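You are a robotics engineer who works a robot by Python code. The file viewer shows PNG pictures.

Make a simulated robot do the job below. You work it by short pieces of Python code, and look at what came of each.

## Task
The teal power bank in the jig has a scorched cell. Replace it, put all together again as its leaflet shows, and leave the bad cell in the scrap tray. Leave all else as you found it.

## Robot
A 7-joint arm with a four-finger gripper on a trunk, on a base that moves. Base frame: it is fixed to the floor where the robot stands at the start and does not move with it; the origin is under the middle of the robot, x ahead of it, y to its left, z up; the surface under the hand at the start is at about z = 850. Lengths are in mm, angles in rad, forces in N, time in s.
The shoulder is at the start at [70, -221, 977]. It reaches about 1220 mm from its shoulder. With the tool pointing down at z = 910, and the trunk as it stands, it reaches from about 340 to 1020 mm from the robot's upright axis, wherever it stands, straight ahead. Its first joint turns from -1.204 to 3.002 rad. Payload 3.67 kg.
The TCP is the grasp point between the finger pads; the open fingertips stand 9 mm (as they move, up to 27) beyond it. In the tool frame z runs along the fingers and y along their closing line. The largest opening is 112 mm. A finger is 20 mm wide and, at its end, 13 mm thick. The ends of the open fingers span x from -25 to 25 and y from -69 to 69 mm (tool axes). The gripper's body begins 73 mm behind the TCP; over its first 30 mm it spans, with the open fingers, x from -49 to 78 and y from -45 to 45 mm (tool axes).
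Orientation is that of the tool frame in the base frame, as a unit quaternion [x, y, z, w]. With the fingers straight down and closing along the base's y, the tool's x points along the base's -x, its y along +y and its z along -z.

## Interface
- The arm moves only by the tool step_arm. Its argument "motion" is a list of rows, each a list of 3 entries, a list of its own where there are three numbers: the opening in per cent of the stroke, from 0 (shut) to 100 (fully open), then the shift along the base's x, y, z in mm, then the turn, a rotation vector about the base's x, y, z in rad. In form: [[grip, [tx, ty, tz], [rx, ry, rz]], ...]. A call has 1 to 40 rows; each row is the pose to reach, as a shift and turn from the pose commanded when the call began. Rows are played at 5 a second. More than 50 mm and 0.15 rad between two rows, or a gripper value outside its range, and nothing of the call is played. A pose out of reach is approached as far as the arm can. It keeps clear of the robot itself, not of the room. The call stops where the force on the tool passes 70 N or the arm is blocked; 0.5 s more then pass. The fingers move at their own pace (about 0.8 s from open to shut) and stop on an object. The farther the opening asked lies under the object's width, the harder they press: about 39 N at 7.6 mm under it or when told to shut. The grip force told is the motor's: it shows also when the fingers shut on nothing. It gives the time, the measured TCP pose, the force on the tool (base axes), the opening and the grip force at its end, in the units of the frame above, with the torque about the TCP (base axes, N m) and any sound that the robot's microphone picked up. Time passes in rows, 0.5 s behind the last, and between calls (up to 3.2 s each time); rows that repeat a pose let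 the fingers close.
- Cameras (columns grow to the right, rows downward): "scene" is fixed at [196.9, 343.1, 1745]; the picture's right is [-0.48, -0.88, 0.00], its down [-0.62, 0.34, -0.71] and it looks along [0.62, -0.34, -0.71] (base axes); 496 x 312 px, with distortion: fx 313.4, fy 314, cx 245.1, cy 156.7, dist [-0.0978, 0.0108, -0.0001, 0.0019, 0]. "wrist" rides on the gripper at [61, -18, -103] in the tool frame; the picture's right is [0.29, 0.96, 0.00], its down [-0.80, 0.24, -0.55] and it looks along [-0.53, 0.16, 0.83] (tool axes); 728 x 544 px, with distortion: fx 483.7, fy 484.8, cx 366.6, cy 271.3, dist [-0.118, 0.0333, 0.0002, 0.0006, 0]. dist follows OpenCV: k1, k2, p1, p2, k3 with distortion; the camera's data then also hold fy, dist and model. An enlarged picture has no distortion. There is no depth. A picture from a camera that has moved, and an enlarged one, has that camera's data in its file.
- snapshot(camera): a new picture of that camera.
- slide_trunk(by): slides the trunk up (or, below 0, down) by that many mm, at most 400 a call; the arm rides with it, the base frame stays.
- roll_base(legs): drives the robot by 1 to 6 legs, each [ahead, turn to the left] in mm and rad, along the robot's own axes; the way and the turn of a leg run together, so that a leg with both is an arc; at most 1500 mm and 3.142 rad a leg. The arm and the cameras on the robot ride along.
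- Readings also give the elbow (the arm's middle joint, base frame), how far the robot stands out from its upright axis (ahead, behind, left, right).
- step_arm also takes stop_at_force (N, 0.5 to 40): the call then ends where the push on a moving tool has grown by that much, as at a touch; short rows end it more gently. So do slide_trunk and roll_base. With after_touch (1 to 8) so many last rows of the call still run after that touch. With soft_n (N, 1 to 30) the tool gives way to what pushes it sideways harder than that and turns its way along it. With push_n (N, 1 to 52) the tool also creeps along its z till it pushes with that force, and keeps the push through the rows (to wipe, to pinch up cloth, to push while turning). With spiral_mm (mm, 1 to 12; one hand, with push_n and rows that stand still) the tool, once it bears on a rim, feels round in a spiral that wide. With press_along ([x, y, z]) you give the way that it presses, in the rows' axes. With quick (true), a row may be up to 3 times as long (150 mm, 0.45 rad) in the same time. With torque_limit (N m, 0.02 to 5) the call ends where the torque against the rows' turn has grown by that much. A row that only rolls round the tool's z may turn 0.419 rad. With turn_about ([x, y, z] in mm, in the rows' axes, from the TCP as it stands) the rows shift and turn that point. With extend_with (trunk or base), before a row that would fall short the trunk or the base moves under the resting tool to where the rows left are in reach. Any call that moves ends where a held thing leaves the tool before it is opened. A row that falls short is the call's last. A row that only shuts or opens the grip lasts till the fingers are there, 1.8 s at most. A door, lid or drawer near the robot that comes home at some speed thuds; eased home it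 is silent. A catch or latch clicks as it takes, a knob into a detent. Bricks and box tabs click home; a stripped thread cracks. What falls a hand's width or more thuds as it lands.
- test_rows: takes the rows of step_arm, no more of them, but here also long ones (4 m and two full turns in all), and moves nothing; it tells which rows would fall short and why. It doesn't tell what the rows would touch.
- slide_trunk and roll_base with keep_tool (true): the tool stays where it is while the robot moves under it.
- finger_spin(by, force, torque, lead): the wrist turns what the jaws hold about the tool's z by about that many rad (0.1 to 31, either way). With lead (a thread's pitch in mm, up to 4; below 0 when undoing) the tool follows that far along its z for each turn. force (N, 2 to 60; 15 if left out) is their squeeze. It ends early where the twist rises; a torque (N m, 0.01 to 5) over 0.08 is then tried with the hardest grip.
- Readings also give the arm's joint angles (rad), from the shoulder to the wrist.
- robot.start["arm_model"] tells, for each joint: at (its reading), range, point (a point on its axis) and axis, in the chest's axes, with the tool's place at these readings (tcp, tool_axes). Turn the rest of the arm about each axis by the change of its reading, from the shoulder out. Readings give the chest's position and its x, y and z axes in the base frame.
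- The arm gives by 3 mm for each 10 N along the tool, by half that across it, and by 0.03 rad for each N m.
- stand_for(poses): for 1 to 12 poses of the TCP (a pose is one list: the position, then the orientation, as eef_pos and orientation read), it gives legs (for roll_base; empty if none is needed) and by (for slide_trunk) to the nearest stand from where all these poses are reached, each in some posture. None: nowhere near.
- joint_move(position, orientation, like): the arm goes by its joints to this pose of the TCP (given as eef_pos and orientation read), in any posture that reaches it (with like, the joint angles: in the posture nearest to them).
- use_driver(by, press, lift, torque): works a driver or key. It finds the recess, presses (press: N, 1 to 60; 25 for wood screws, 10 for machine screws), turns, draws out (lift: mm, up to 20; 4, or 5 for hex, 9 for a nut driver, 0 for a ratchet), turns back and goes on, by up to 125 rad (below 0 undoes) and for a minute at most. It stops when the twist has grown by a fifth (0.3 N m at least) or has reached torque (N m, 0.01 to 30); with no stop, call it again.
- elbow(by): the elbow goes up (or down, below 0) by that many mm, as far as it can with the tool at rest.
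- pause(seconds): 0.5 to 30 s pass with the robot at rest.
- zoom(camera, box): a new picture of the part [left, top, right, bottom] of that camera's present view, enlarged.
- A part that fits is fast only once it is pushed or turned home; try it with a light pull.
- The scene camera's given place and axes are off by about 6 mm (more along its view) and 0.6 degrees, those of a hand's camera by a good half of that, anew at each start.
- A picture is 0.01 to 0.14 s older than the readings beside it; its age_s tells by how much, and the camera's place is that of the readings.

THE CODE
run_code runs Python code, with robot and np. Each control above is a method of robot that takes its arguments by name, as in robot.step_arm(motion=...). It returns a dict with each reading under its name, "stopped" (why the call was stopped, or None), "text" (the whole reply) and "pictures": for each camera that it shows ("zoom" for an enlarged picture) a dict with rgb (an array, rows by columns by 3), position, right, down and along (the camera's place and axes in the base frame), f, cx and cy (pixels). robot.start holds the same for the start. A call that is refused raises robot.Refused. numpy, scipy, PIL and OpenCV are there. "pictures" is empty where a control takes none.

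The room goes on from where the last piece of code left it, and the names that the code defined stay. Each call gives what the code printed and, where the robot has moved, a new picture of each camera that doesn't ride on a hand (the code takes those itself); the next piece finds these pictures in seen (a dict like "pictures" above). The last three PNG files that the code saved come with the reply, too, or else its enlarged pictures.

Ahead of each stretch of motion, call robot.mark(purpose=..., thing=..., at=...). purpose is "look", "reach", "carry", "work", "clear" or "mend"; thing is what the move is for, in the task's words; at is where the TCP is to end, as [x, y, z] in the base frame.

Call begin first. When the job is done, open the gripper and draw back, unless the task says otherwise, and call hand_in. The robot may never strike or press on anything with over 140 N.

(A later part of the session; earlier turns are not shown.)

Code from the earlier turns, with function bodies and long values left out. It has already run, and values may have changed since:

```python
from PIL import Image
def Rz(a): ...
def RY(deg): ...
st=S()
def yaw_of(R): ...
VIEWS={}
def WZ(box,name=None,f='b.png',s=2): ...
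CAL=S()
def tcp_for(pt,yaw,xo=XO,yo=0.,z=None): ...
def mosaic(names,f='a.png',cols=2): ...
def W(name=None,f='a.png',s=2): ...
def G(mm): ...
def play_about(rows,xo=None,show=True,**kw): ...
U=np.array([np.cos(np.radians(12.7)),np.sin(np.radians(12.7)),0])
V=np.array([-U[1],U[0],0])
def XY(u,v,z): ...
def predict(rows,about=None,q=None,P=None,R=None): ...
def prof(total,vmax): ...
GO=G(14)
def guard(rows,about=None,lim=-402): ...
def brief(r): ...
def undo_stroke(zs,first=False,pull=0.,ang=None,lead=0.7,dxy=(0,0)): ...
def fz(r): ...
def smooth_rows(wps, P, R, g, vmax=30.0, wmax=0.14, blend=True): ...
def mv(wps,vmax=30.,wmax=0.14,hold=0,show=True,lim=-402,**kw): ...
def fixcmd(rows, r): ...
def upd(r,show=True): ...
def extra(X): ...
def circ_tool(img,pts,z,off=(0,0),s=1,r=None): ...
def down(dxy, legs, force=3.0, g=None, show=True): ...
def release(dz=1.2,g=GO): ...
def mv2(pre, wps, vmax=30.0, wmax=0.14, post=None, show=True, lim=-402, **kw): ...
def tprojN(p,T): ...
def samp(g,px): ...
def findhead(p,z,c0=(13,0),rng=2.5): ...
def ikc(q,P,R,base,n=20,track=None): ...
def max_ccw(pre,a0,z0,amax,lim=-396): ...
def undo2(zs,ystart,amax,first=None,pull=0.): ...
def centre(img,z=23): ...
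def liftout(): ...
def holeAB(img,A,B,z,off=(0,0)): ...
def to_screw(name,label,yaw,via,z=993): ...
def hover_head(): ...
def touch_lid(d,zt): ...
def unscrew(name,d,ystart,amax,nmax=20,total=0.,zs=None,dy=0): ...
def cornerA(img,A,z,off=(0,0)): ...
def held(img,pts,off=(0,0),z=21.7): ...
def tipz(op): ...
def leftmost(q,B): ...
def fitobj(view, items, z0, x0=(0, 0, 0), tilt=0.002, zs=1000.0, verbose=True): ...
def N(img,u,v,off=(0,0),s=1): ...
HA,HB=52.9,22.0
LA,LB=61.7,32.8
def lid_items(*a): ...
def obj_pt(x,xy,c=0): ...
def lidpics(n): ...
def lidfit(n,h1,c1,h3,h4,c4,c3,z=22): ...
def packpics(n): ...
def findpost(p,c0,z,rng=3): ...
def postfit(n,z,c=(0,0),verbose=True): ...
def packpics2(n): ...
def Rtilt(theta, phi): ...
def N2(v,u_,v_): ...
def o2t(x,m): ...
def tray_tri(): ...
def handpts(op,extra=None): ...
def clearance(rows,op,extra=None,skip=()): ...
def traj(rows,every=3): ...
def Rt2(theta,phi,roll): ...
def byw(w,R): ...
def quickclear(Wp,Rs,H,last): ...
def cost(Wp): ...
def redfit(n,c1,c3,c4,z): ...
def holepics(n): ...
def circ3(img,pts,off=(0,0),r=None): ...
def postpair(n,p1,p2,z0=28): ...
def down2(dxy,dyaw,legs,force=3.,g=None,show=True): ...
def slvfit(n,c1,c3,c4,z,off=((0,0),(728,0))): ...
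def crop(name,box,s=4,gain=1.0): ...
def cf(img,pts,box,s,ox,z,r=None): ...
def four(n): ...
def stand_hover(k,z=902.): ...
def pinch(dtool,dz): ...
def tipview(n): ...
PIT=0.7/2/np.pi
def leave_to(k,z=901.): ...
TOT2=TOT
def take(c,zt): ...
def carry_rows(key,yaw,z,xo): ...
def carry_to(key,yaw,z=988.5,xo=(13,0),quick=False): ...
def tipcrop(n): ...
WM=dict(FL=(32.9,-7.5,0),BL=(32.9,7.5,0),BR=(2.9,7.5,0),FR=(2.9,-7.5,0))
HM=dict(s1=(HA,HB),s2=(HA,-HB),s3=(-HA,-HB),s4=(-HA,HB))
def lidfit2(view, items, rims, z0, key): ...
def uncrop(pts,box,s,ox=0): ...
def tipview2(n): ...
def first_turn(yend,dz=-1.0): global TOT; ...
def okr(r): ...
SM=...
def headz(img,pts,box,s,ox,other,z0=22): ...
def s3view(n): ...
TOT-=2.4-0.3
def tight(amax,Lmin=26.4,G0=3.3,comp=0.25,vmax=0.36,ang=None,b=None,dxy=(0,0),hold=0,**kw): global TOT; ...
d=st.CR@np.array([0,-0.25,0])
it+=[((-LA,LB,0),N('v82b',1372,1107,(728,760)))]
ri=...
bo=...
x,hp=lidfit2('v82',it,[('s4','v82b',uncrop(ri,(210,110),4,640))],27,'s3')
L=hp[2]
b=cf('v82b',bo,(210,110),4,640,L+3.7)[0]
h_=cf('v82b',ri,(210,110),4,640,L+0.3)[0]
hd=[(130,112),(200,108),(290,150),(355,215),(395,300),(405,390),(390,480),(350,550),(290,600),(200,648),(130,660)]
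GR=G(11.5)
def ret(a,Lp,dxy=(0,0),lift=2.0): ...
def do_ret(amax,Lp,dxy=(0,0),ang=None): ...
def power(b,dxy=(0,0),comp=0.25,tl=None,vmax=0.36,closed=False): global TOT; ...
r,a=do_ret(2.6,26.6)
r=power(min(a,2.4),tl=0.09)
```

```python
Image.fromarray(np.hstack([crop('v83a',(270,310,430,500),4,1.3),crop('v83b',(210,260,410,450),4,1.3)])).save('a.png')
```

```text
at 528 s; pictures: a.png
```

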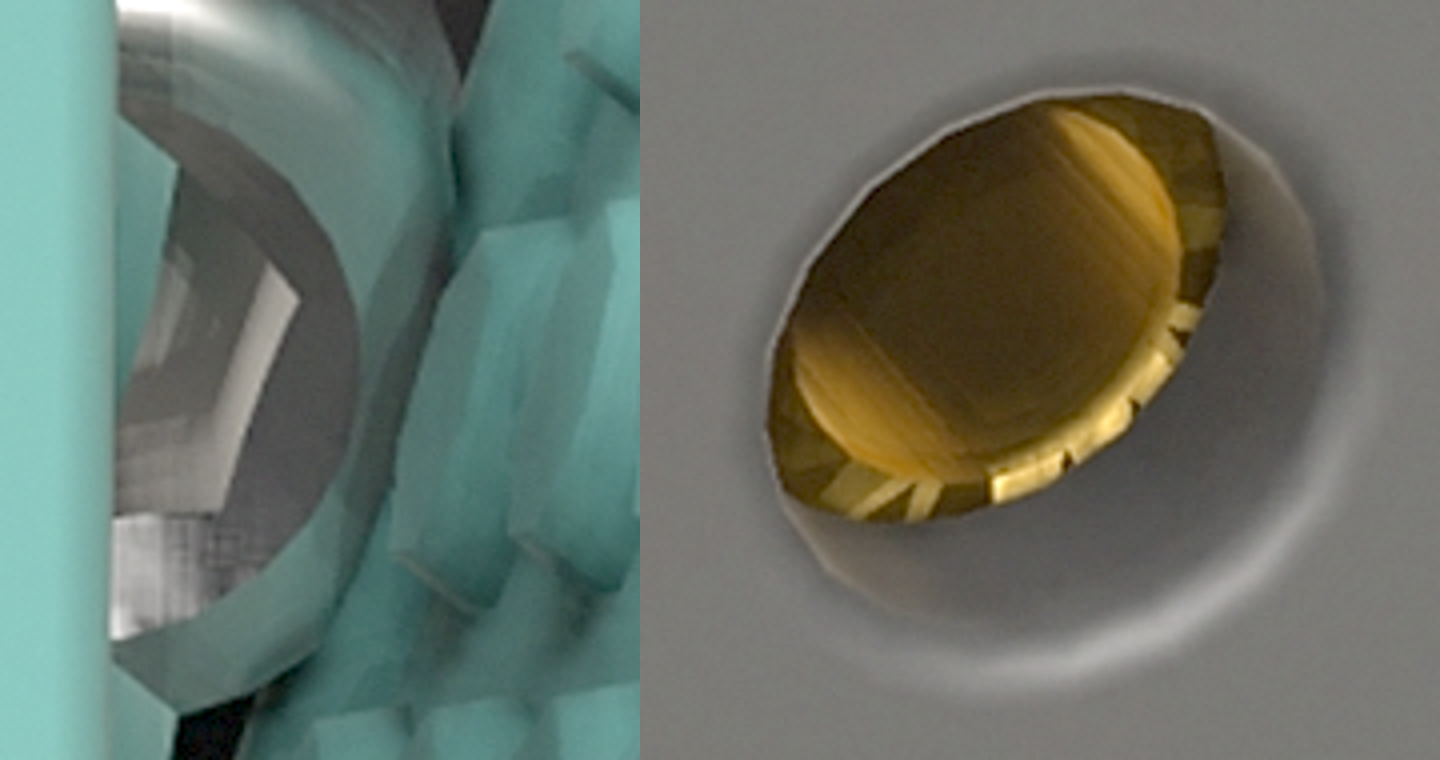

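```python
it=[(SM[k],N('v83c',*p,(0,760))) for k,p in dict(f1=(121,999),f2=(255,964),f3=(304,1252),f4=(177,1283),b1=(471,908),b2=(611,871),b3=(638,1170),b4=(507,1203)).items()]
it+=[((-LA,LB,0),N('v83b',1349,1274,(728,760)))]
ri=[(1120,88),(1200,107),(1270,162),(1310,230),(1322,305),(767,420),(772,345),(808,262),(868,187),(948,130),(1035,94),(780,495),(825,565),(890,608)]
bo=[(1055,103),(1110,128),(1160,185),(1180,255),(1170,320),(1130,385),(1070,440),(995,475),(920,481),(850,457),(805,405),(792,345)]
x,hp=lidfit2('v83',it,[('s4','v83b',uncrop(ri,(210,260),4,640))],27,'s3')
L=hp[2]
b=cf('v83b',bo,(210,260),4,640,L+3.7)[0]; h_=cf('v83b',ri,(210,260),4,640,L+0.3)[0]
print(L,b.round(2),h_.round(2),'post-hole in lid',(Rz(-x[3])@np.r_[b[:2]-h_[:2],0])[:2].round(2))
hd=[(130,97),(210,125),(285,180),(335,255),(358,340),(352,430),(325,505),(275,565),(200,617),(120,640)]
print(headz('v83a',hd,(270,310),4,0,b[:2]))
for z in (22,23): 
    c=cf('v83a',hd,(270,310),4,0,z)[0]; print(z,c.round(2),'in lid',(Rz(-x[3])@(np.r_[c[:2],z]-x[:3]))[:2].round(2)-HM['s3'], 'angle of s3->s4 in lid',np.degrees(np.arctan2(*(b[:2]-c[:2])[::-1])-x[3]-np.pi/2).round(2))
```

```text
hole in tool [12.98 -0.86 26.37] turn vs nominal -0.18 res [-1.4 -0.1  0.8 -0.2  0.  -0.3 -1.4 -0.3 -0.3  0.6  1.5  0.9  0.9  0.9
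 -1.   0.2 -1.  -0.1  0.2  0.4  0.1  0.1  0.1  0.2  0.4 -0.  -0.2 -0.5
  0.1  0.7  0.9  0.8 -0.3 -0.5 -0.3]
26.372199871111334 [34.43 37.96  1.79] [34.74 37.36  2.49] post-hole in lid [-0.57  0.37]
[(21, np.float64(43.71)), (22, np.float64(43.78)), (23, np.float64(43.86))]
22 [12.72 -0.06  2.29] in lid [-0.62  0.56] angle of s3->s4 in lid -0.07
23 [12.32  0.08  2.31] in lid [-1.04  0.48] angle of s3->s4 in lid -0.62
at 528 s; pictures: none, as the robot has not moved
```

```python
r,a=do_ret(2.6,26.9,ang=np.radians(6-st.yaw))
def s3top(n):
    W(n,None); WZ([315,115,455,225],n+'a',None); WZ([520,225,640,315],n+'d',None); WZ([610,300,700,368],n+'e',None); WZ([310,265,400,333],n+'f',None); WZ([645,205,728,267],n+'g',None)
    Image.fromarray(np.vstack([np.hstack([crop(n+k,(0,0,728,543),1,1.3) for k in kk]) for kk in ('de','fg')])).save('a.png')
s3top('v84')
```

```text
ret 2.0 t 530.6 z 978.9 F [-0.1, 0.0, 0.1] T [0.01, 0.05, -0.02] op 12.0 ev -370 [] None
at 531 s; pictures: scene, a.png
```

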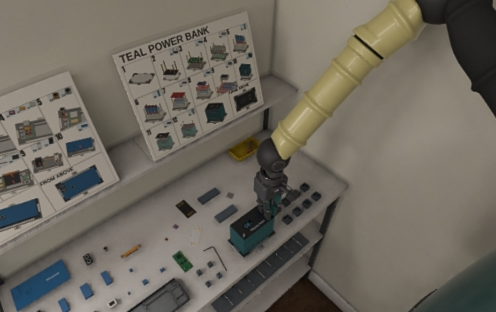

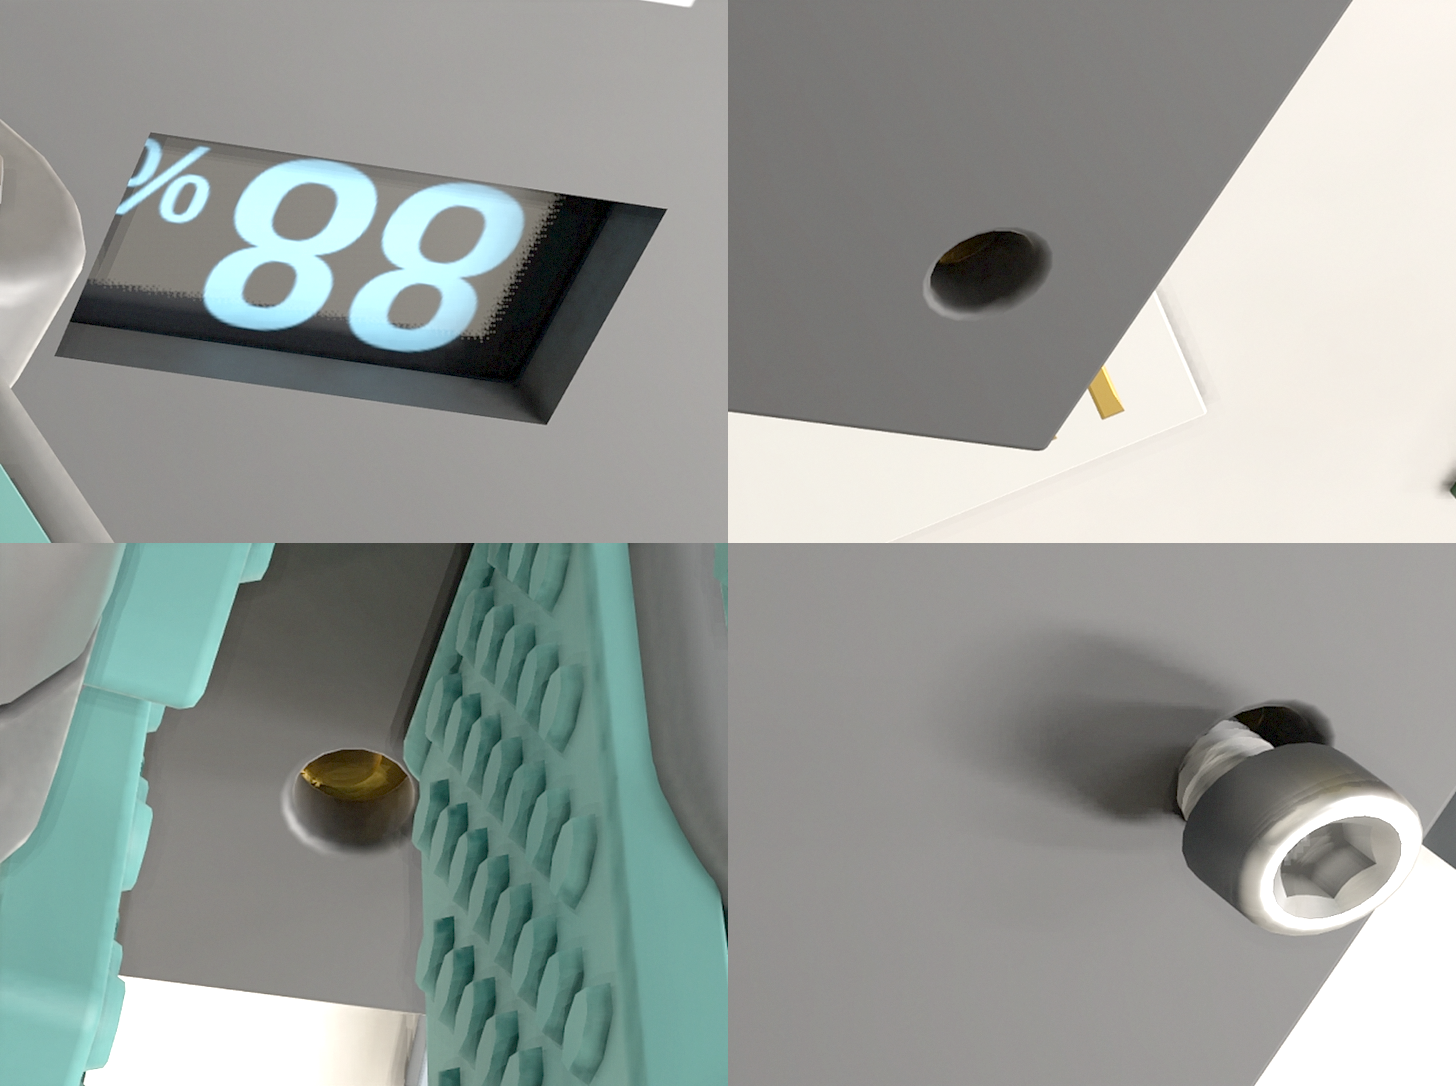

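```python
it=[(WM[k],N('v84d',*p)) for k,p in dict(FR=(150,132),FL=(667,209),BL=(547,425),BR=(54,356)).items()]+[((HA,HB,0.15),N('v84e',987,273,(728,0))),((LA,LB,0),N('v84e',1046,452,(728,0))),((-HA,HB,0.15),N('v84f',354,798,(0,543)))]
x,hp=lidfit2('v84',it,[],27,'s3')
for z in (22,23):
    c,s,_=findhead(VIEWS['v84a'],z); print(z,c,round(s,2),'in lid',(Rz(-x[3])@(np.r_[c,z]-x[:3]))[:2].round(2)-HM['s3'],'height',round(hp[2]-z,1))
for hh in (6.6,): print('s2 head',hh,obj_pt(x,N('v84g',1337,867,(728,543)),-hh)[:2]-HM['s2'])
print(st.CP)
```

```text
hole in tool [14.26 -0.16 26.58] turn vs nominal -0.19 res [-0.1 -0.6  0.7 -0.5 -0.1 -0.2 -0.4 -0.5 -0.5 -0.2 -0.2  1.3  0.7  0.9
 -0.1  0.5 -0.3]
22 [14.   -0.75] 0.56 in lid [-0.62  0.19] height 4.6
23 [13.565 -0.595] 0.57 in lid [-0.52  0.64] height 3.6
s2 head 6.6 [-0.42411038  0.87545756]
[639.43514763   9.61774078 978.14477772]
at 531 s; pictures: none, as the robot has not moved
```

```python
robot.mark(purpose='mend',thing='lid',at=(st.CP+1.1*(-0.57*V+0.4*U)).tolist())
d=1.1*(-0.57*V+0.4*U); a=np.radians(-0.28); g=GR
rows=[[g,[0,0,-1.0],[0,0,0]],[g,[0,0,-1.0],[0,0,0]],[g,[d[0]*.5,d[1]*.5,-1.0],[0,0,a*.5]],[g,[d[0],d[1],-1.0],[0,0,a]],[g,[d[0],d[1],-1.0],[0,0,a]]]
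r=play_about(rows,xo=st.xo); st.yaw+=np.degrees(a); st.L-=1.0
s3top('v85')
```

```text
t 531.6 P [640.7   9.2 978.8] yaw 5.62 F [0.4, -0.5, 2.1] T [0.02, 0.01, 0.0] op 12.0 gf 0.1 stop: None []
at 532 s; pictures: scene, a.png
```

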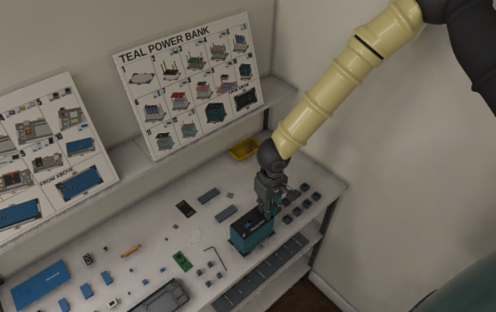

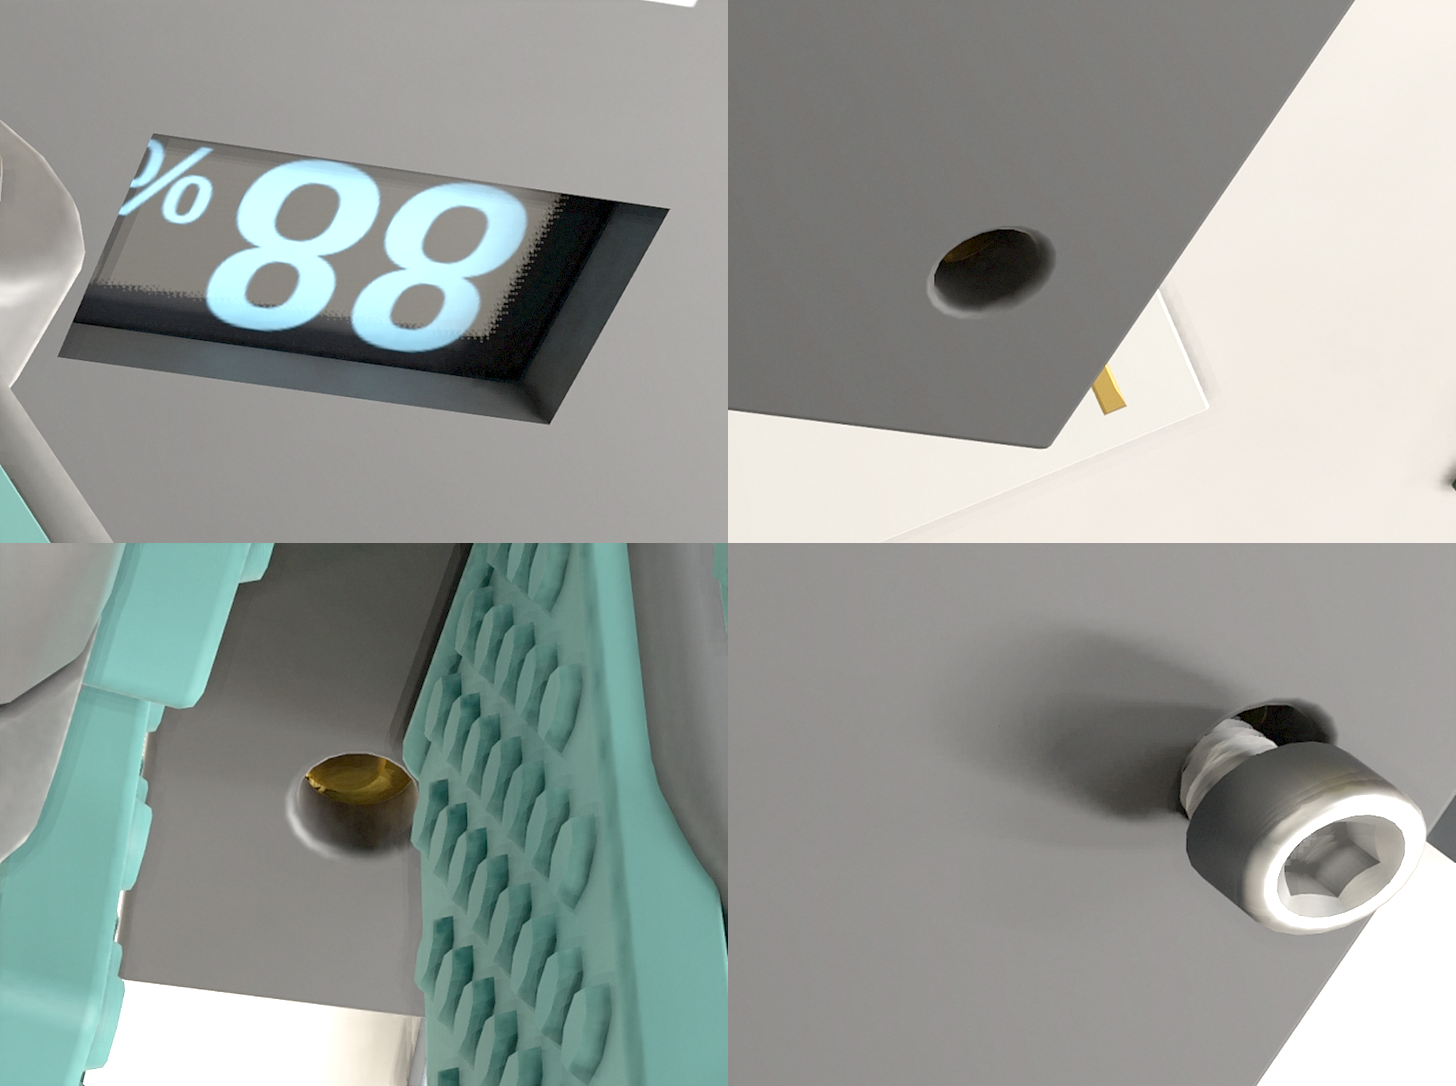

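```python
it=[(WM[k],N('v85d',*p)) for k,p in dict(FR=(153,133),FL=(670,209),BL=(550,425),BR=(58,357)).items()]+[((HA,HB,0.15),N('v85e',991,271,(728,0))),((LA,LB,0),N('v85e',1049,450,(728,0))),((-HA,HB,0.15),N('v85f',359,802,(0,543)))]
x5,hp5=lidfit2('v85',it,[],27,'s3'); print('lid turn in tool',np.degrees(x5[3]-x[3]))
for z in (22.4,):
    c,s,_=findhead(VIEWS['v85a'],z); print(z,c,round(s,2),'in lid',(Rz(-x5[3])@(np.r_[c,z]-x5[:3]))[:2].round(2)-HM['s3'],'height',round(hp5[2]-z,1))
print('s2 head',obj_pt(x5,N('v85g',1341,865,(728,543)),-6.6)[:2]-HM['s2'])
import cv2
A=cv2.cvtColor(np.asarray(VIEWS['v84']['rgb']).astype('uint8'),cv2.COLOR_RGB2GRAY); Bm=cv2.cvtColor(np.asarray(VIEWS['v85']['rgb']).astype('uint8'),cv2.COLOR_RGB2GRAY)
pts=np.float32([[157,80],[212,82],[162,187],[212,192],[60,175],[50,65],[495,58],[342,47],[628,108],[600,430],[668,418],[565,380]])
p2,stt,err=cv2.calcOpticalFlowPyrLK(A,Bm,pts,None,winSize=(25,25),maxLevel=1); print(np.c_[pts,(p2-pts).round(2)])
```

```text
hole in tool [14.18  0.05 26.49] turn vs nominal -0.11 res [-0.  -0.5  0.6 -0.5 -0.1 -0.4 -0.8 -0.6 -0.7  0.1  0.1  1.4  0.8  0.8
  0.2  0.6 -0.3]
lid turn in tool -0.07878571004070338
22.4 [13.655 -0.5  ] 0.58 in lid [-0.61  0.46] height 4.1
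s2 head [-0.43486176  0.83355013]
[[ 1.57e+02  8.00e+01 -7.00e-02  5.40e-01]
 [ 2.12e+02  8.20e+01 -1.60e-01  4.20e-01]
 [ 1.62e+02  1.87e+02  1.10e-01  5.80e-01]
 [ 2.12e+02  1.92e+02 -0.00e+00  4.80e-01]
 [ 6.00e+01  1.75e+02 -7.00e-02  7.20e-01]
 [ 5.00e+01  6.50e+01 -3.10e-01  7.10e-01]
 [ 4.95e+02  5.80e+01 -5.00e-02 -1.70e-01]
 [ 3.42e+02  4.70e+01 -1.70e-01  2.50e-01]
 [ 6.28e+02  1.08e+02 -2.00e-02 -4.00e-01]
 [ 6.00e+02  4.30e+02  1.10e-01 -4.80e-01]
 [ 6.68e+02  4.18e+02  3.40e-01 -6.90e-01]
 [ 5.65e+02  3.80e+02  1.90e-01 -5.00e-02]]
at 532 s; pictures: none, as the robot has not moved
```

```python
d=1.0*(-0.57*V+0.4*U); a=np.radians(-0.25); g=GR
rows=[[g,[d[0]*.5,d[1]*.5,0],[0,0,a*.5]],[g,[d[0],d[1],0],[0,0,a]],[g,[d[0],d[1],0],[0,0,a]],[g,[d[0],d[1],0],[0,0,a]]]
r=play_about(rows,xo=st.xo); st.yaw+=np.degrees(a)
s3top('v86')
```

```text
t 532.5 P [639.1   9.4 977.4] yaw 5.27 F [-1.9, 0.1, 3.0] T [0.08, 0.03, 0.06] op 12.0 gf 0.0 stop: None ['mean force: [-1.2, 0.65, 3.29]']
at 533 s; pictures: scene, a.png
```

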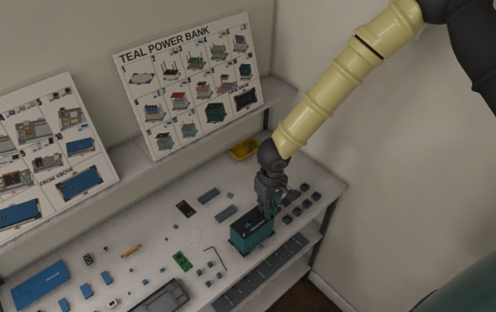

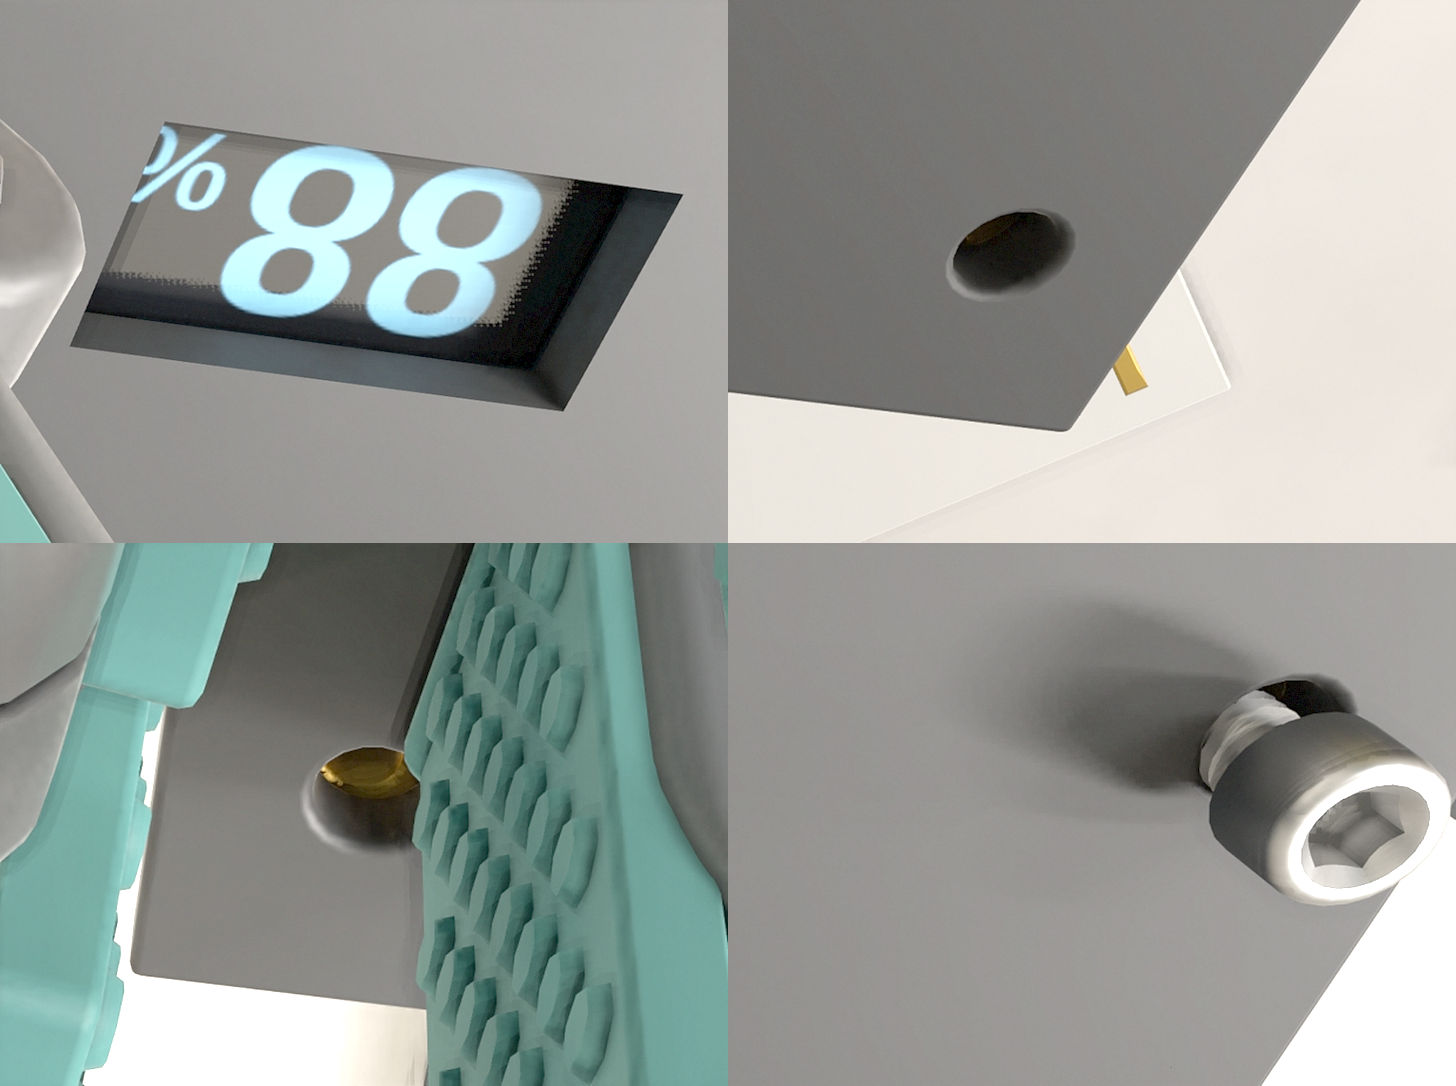

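```python
it=[(WM[k],N('v86d',*p)) for k,p in dict(FR=(165,121),FL=(683,194),BL=(564,411),BR=(70,347)).items()]+[((HA,HB,0.15),N('v86e',1011,254,(728,0))),((LA,LB,0),N('v86e',1069,433,(728,0))),((-LA,LB,0),N('v86f',130,974,(0,543)))]
x6,hp6=lidfit2('v86',it,[],27,'s3'); print('lid turn in tool',np.degrees(x6[3]-x[3]))
for z in (hp6[2]-4.1,):
    c,s,_=findhead(VIEWS['v86a'],z); print(z,c,round(s,2),'in lid',(Rz(-x6[3])@(np.r_[c,z]-x6[:3]))[:2].round(2)-HM['s3'],'height',round(hp6[2]-z,1))
print('s2 head',obj_pt(x6,N('v86g',1365,836,(728,543)),-6.6)[:2]-HM['s2'])
Image.fromarray(np.hstack([crop('v84a',(200,0,728,543),1,1.2),crop('v86a',(200,0,728,543),1,1.2)])).save('a.png')
```

```text
hole in tool [14.75  0.2  26.25] turn vs nominal -0.12 res [-0.3 -0.6  1.1 -0.4 -0.1  0.  -0.9 -1.  -1.  -0.   0.2  1.4  0.9  0.8
  0.3  0.6 -0.3]
lid turn in tool -0.4005672927918168
22.151861030742715 [14.22 -0.25] 0.6 in lid [-0.51  0.47] height 4.1
s2 head [-0.48014776  0.66212058]
at 533 s; pictures: a.png
```

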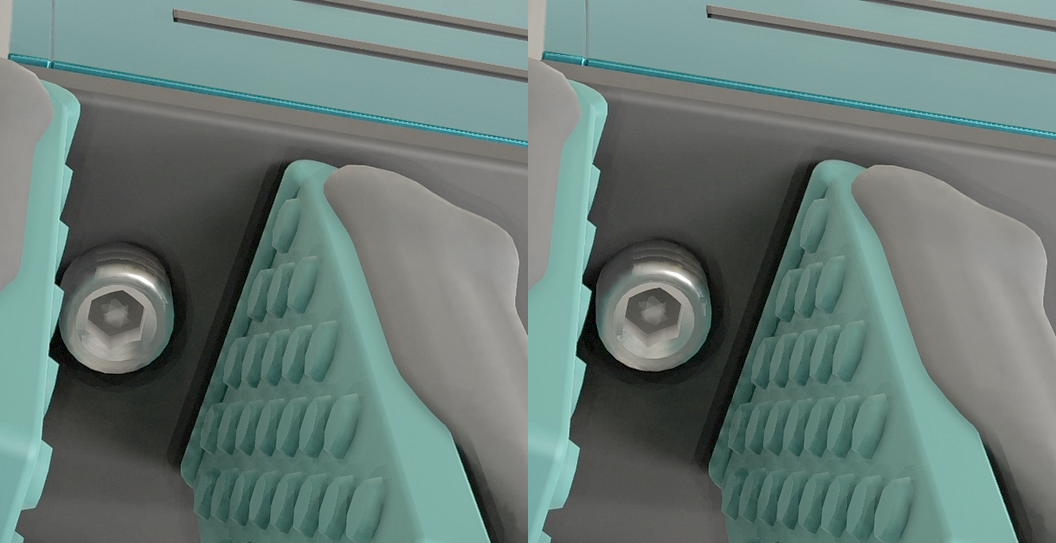

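```python
robot.mark(purpose='work',thing='screw',at=tcp_for(CAL.pts['s3'],-100,z=978).tolist())
rows=[[GR,[0,0,0.8],[0,0,0]],[GR,[0,0,1.4],[0,0,0]]]
r=play_about(rows,xo=st.xo); st.L=26.6
WZ([315,115,455,225],'ta',None); c,s,_=findhead(VIEWS['ta'],22.5); print(c,s); st.xo=c[0]
d=st.CR@np.array([0,c[1],0])
r=power(np.radians(st.yaw+112),d[:2],tl=0.12,vmax=0.2,comp=0.2)
print(r['text'][:1500])
W('v87',None); WZ([345,140,425,200],'v87a',None); mosaic(['v87','v87a'])
```

```text
t 533.2 P [640.2   9.9 978.8] yaw 5.16 F [-0.5, -1.8, 0.0] T [0.01, 0.0, 0.0] op 12.0 gf 0.1 stop: None []
[14.78   0.315] 0.598520102674416
b 1.60 tot 30.1 t 536.9 z 979.1 F [1.1, 1.6, -0.2] T [0.03, -0.04, 0.02] op 6.1 ev -250 [] stopped in row 12: the torque grew by the amount asked; the commanded pose is now the measured one
clock: 536.9
eef_pos: [625.9, -7.0, 979.1]
orientation: [0.687, 0.727, 0.002, 0.001]
contact_force: [1.1, 1.6, -0.2]
ft_torque: [0.03, -0.04, 0.02]
opening: 6.1
gripper_force: 38.4
joint angles: [2.225, -0.127, 0.351, 1.967, -0.66, -0.33, 2.463]
elbow: [498.9, -144.2, 1645.9]
joints allow a turn about the tool's z of: [1.222, -5.934]
trunk travel left (down, up): [-807.0, 33.0]
robot x, y, heading: [1.6, 2.3, -0.002]
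stands out: [692.0, 280.0, 300.0, 300.0]
chest position: [0.1, -1.2, 1359.1]
chest axes: [[1.0, 0.0, -0.0004], [0.0, 1.0, 0.0004], [0.0004, -0.0004, 1.0]]
stopped in row 12: the torque grew by the amount asked; the commanded pose is now the measured one
at 537 s; pictures: scene, a.png
```

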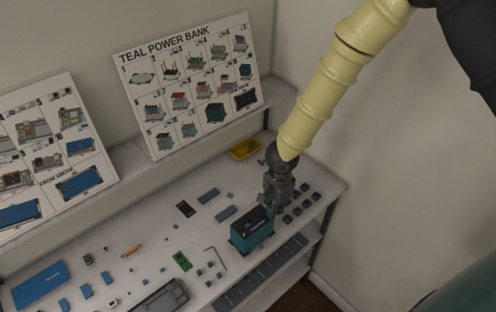

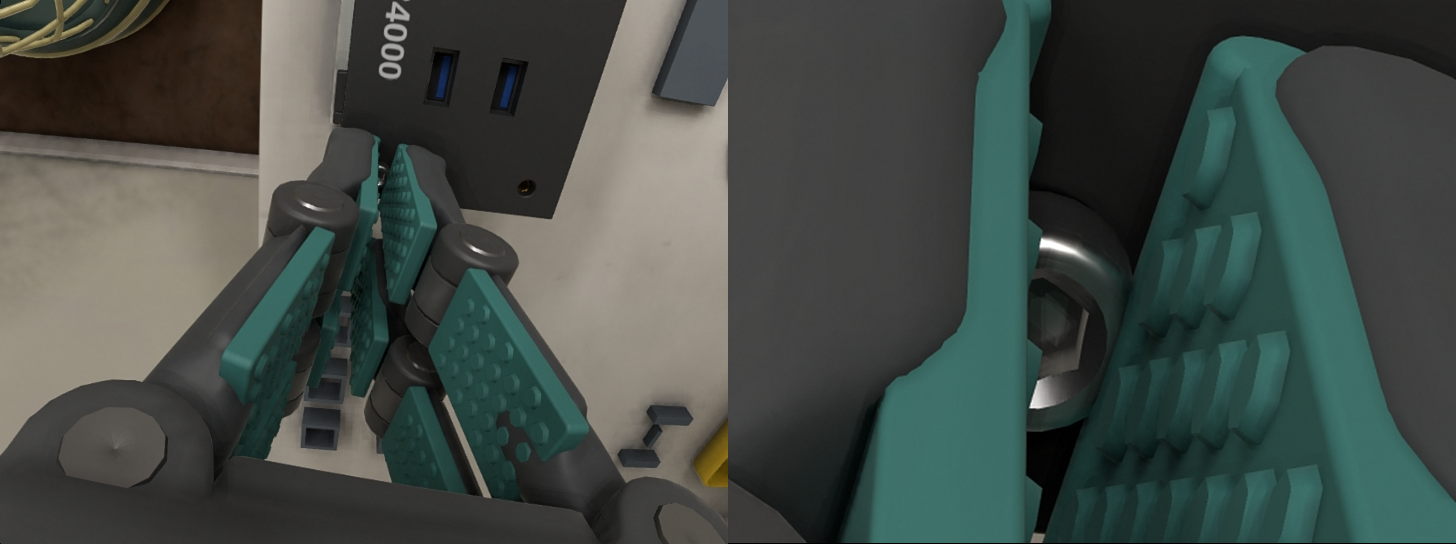

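```python
def snug(b=0.3,tl=0.22,n=5):
    global TOT
    rows=[[0,[0,0,0],[0,0,-b*(i+1)/n]] for i in range(n)]; rows+=[rows[-1]]*2
    guard(rows,st.CR@[st.xo,0,0])
    v=st.CR@np.array([st.xo,0,0]); y0=yaw_of(st.R)
    r=robot.step_arm(motion=rows,turn_about=v.tolist(),torque_limit=tl); upd(r,False)
    bb=b if not r['stopped'] else np.radians((y0-yaw_of(st.R)+30)%360-30)
    Rn=Rz(-bb); st.CP=st.CP+v-Rn@v; st.CR=Rn@st.CR; st.yaw-=np.degrees(bb); TOT+=bb
    F=np.array(r['contact_force']); T=np.array(r['ft_torque']); v2=st.CR@np.array([st.xo,0,24])/1000
    print('b %.2f tot %.1f'%(bb,TOT),'torque about screw %.3f'%(T-np.cross(v2,F))[2],end=' '); brief(r); return r
r=snug()
WZ([345,140,425,200],'v88a',None); mosaic(['v87a','v88a'])
```

```text
b 0.30 tot 30.4 torque about screw 0.033 t 538.3 z 979.1 F [1.1, 0.9, 1.1] T [0.0, -0.05, 0.02] op 6.4 ev -223 ['mean force: [0.83, -0.65, 1.72]'] None
at 538 s; pictures: scene, a.png
```

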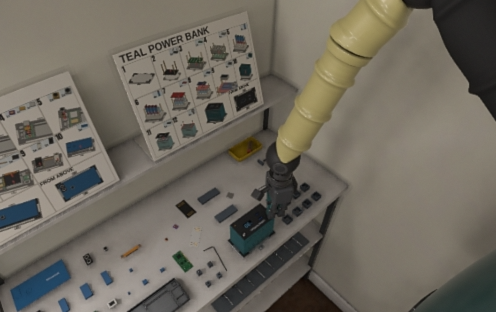

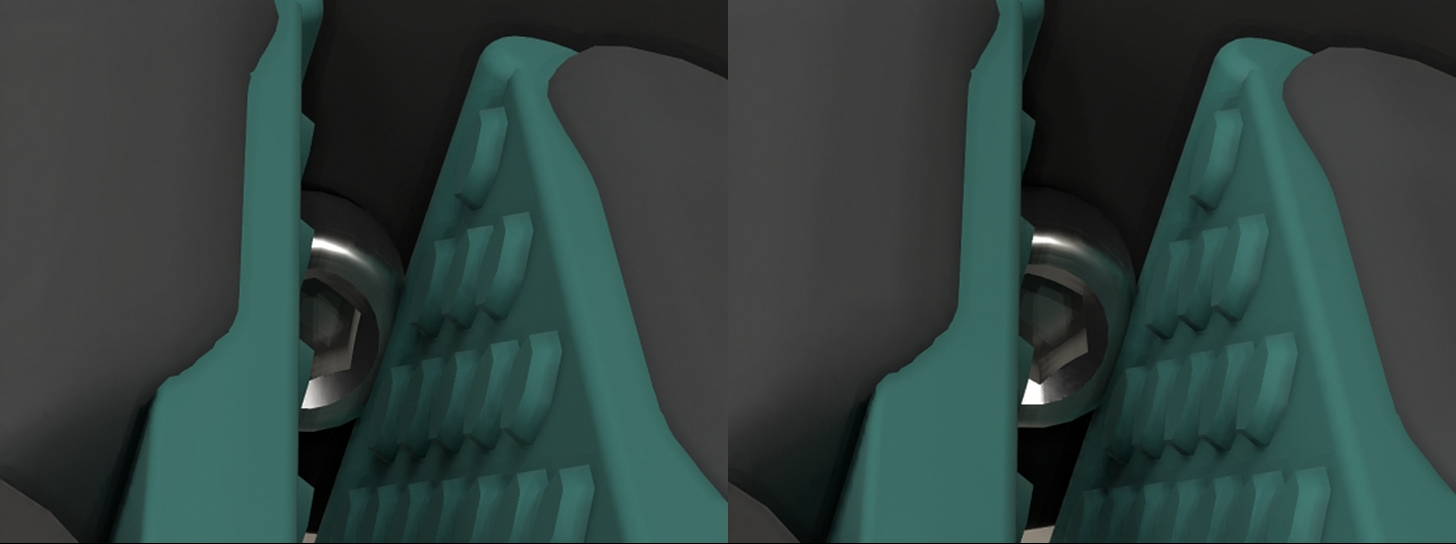

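```python
def hop_wps(key,yaw,z,zt=990):
    y0=st.yaw; p0=st.CP.copy(); s0=p0+st.CR@[st.xo,0,0]; s1=np.r_[CAL.pts[key][:2],z]
    def wp(f,zz,fy):
        yy=y0+(yaw-y0)*fy; return (tcp_for(s0+(s1-s0)*f,yy,13,0,z=zz),RY(yy),GO)
    return [wp(0.0,zt-2,0.02),wp(0.5,zt+2,0.4),wp(1,zt,0.9),wp(1,z+3,1),wp(1,z,1)]
print(st.yaw,yaw_of(st.CR),yaw_of(st.R),st.CP,st.r['joint angles'])
for yaw in (100,120,140,150,160):
    rows,_=smooth_rows(hop_wps('s2',yaw,981.2),st.CP,st.CR,0,26,0.36); p=predict(rows); print(yaw,len(rows),round(p['ev']),round(p['e']@V),p['q'].round(2))
```

```text
-103.63626487389573 -103.63626487389575 -104.05899667038618 [622.30292379  -6.94734797 978.6869019 ] [2.244, -0.176, 0.318, 1.976, -0.503, -0.297, 2.635]
100 12 -353 -353 [ 1.93  0.08  0.85  1.87 -1.35 -0.83 -0.16]
120 13 -363 -363 [ 1.92  0.1   0.87  1.88 -1.38 -0.86 -0.49]
140 14 -372 -372 [ 1.9   0.11  0.89  1.9  -1.41 -0.88 -0.83]
150 14 -377 -377 [ 1.89  0.12  0.9   1.9  -1.42 -0.89 -1.  ]
160 15 -381 -381 [ 1.89  0.13  0.91  1.91 -1.43 -0.9  -1.17]
at 538 s; pictures: none, as the robot has not moved
```

```python
robot.mark(purpose='reach',thing='screw',at=tcp_for(CAL.pts['s2'],150,z=981).tolist())
pre=[[0,[0,0,0.6],[0,0,0]],[GO,[0,0,2],[0,0,0]]]
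r=mv2(pre,hop_wps('s2',150,981.4),vmax=26,wmax=0.36,quick=True); st.yaw=150; st.xo=13
TOT=TOT2
def s2top(n):
    W(n,None); WZ([315,115,455,225],n+'a',None); WZ([245,0,335,68],n+'b',None); WZ([385,0,525,105],n+'c',None)
    mosaic([n+'b',n+'c',n+'a',n])
s2top('v89')
```

```text
t 541.8 P [591.7 119.2 980.9] yaw 149.62 F [-0.3, 0.4, 0.5] T [0.03, 0.0, 0.0] op 14.1 gf 0.0 stop: None []
  ev -376 wrist u max 622
at 542 s; pictures: scene, a.png
```

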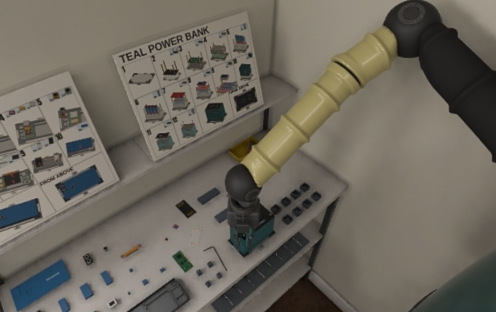

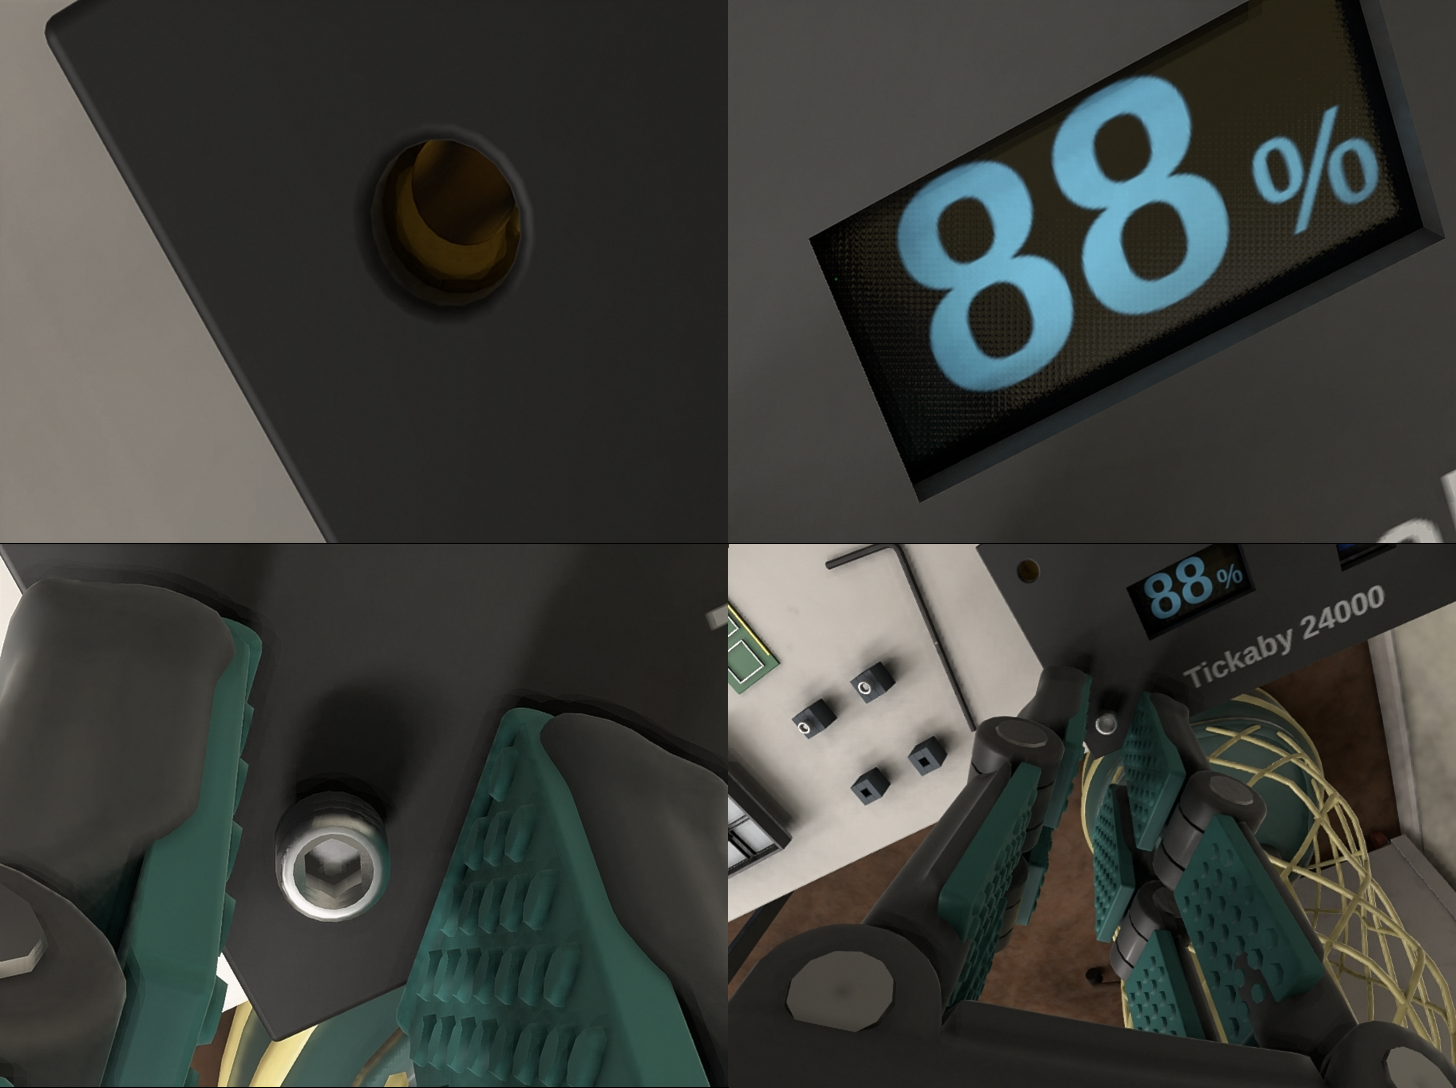

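```python
it=[(WM[k],N('v89c',*p,(728,0))) for k,p in dict(BL=(809,238),FL=(919,502),FR=(1445,238)).items()]+[((HA,HB,0.3),N('v89b',447,222)),((LA,LB,0),N('v89b',42,30)),((LA,-LB,0),N('v89a',274,1043,(0,544)))]
x,hp=lidfit2('v89',it,[],29,'s2'); L=hp[2]
b=cf('v89b',[(428,145),(414,170),(415,205),(435,235),(470,246),(500,233),(515,207)],(0,0),1,0,L+3.7)[0]; print('s1 post-hole',(Rz(-x[3])@(np.r_[b[:2],L+3.7]-x[:3]))[:2].round(2)-HM['s1'],b)
for z in (L-7,L-6.5,L-6):
    c,s,_=findhead(VIEWS['v89a'],z); print(round(z,1),c,round(s,2),'in lid',(Rz(-x[3])@(np.r_[c,z]-x[:3]))[:2].round(2)-HM['s2'],'height',round(L-z,1))
print(st.CP)
```

```text
hole in tool [12.94  0.32 29.46] turn vs nominal -0.10 res [-0.7 -0.1  0.2  0.1 -0.  -0.2 -0.5  0.6  0.9 -0.7  0.3  0.6  0.2  0.3
  0.4]
s1 post-hole [-0.53  0.49] [ 45.8255474  -29.64958023   1.78230148]
22.5 [14.125  0.25 ] 0.42 in lid [-0.76  0.92] height 7.0
23.0 [13.625  0.435] 0.44 in lid [-0.55  0.43] height 6.5
23.5 [13.405  0.5  ] 0.47 in lid [-0.45  0.22] height 6.0
[591.08705142 118.71337669 981.4       ]
at 542 s; pictures: none, as the robot has not moved
```

```python
def cycle(amax,H0=7.0,zt=21.9,Lmin=26.5,comp=0.22,dxy=(0,0),yend=None,bmax=9):
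    global TOT
    Lp=max(zt+H0-PIT*TOT,Lmin); a=max_ccw([],0,0,amax); b=a if yend is None else a+np.radians(st.yaw-yend); b=min(b,bmax)
    rows=ret(a,Lp,dxy); t=rows[-1][1]; dz=t[2]
    rows+=[rows[-1]]+[[0,t,[0,0,a]]]*2+[[0,[t[0],t[1],dz+(comp-PIT)*b*s],[0,0,a-b*s]] for s in prof(b,0.36)]
    guard(rows,st.CR@[st.xo,0,0])
    r=play_about(rows,xo=st.xo,quick=True,show=False)
    if not r['stopped']: st.yaw+=np.degrees(a-b); st.L+=rows[-1][1][2]; TOT+=b
    print('a %.1f b %.1f tot %.1f Lp %.1f'%(a,b,TOT,Lp),end=' '); brief(r); return r
robot.mark(purpose='work',thing='screw',at=tcp_for(CAL.pts['s2'],-70,z=978).tolist())
st.xo=13.65; d=st.CR@np.array([0,0.35,0]); b=np.radians(150+70); t=[d[0],d[1],-1.0]
rows=[[GR,t,[0,0,0]]]*2+[[0,t,[0,0,0]]]*2+[[0,[t[0],t[1],-1.0+(0.22-PIT)*b*s],[0,0,-b*s]] for s in prof(b,0.36)]
guard(rows,st.CR@[st.xo,0,0]); r=play_about(rows,xo=st.xo,quick=True,show=False); brief(r); st.yaw=-70; TOT+=b; st.L=L+rows[-1][1][2]
for i in range(3):
    if not okr(r): print('CHECK'); break
    r=cycle(4.4)
print(r['joint angles'])
W('v90',None); WZ([345,140,425,200],'v90a',None); WZ([475,195,565,263],'v90b',None); WZ([330,400,420,468],'v90c',None)
Image.fromarray(np.vstack([np.hstack([crop('v90'+k,(0,0,728,543),1,1.3) for k in kk]) for kk in (('b','c'),('a',''))])).save('a.png')
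```

```text
t 545.8 z 981.7 F [-1.0, -1.1, 0.1] T [-0.05, 0.0, 0.0] op 5.8 ev -205 [] None
a 4.4 b 4.4 tot 12.0 Lp 28.0 t 553.1 z 981.5 F [-2.7, -0.9, -0.7] T [-0.01, 0.05, 0.02] op 5.7 ev -214 [] None
a 4.4 b 4.4 tot 16.4 Lp 27.6 t 560.4 z 980.5 F [0.3, -0.7, 0.2] T [-0.02, -0.03, 0.0] op 5.7 ev -226 [] None
a 4.3 b 4.3 tot 20.7 Lp 27.1 t 567.9 z 978.8 F [-0.7, -0.7, -2.0] T [-0.03, 0.0, 0.04] op 5.7 ev -237 [] None
[2.154, -0.141, 0.56, 1.894, -0.942, -0.487, 2.545]
at 568 s; pictures: scene, a.png
```

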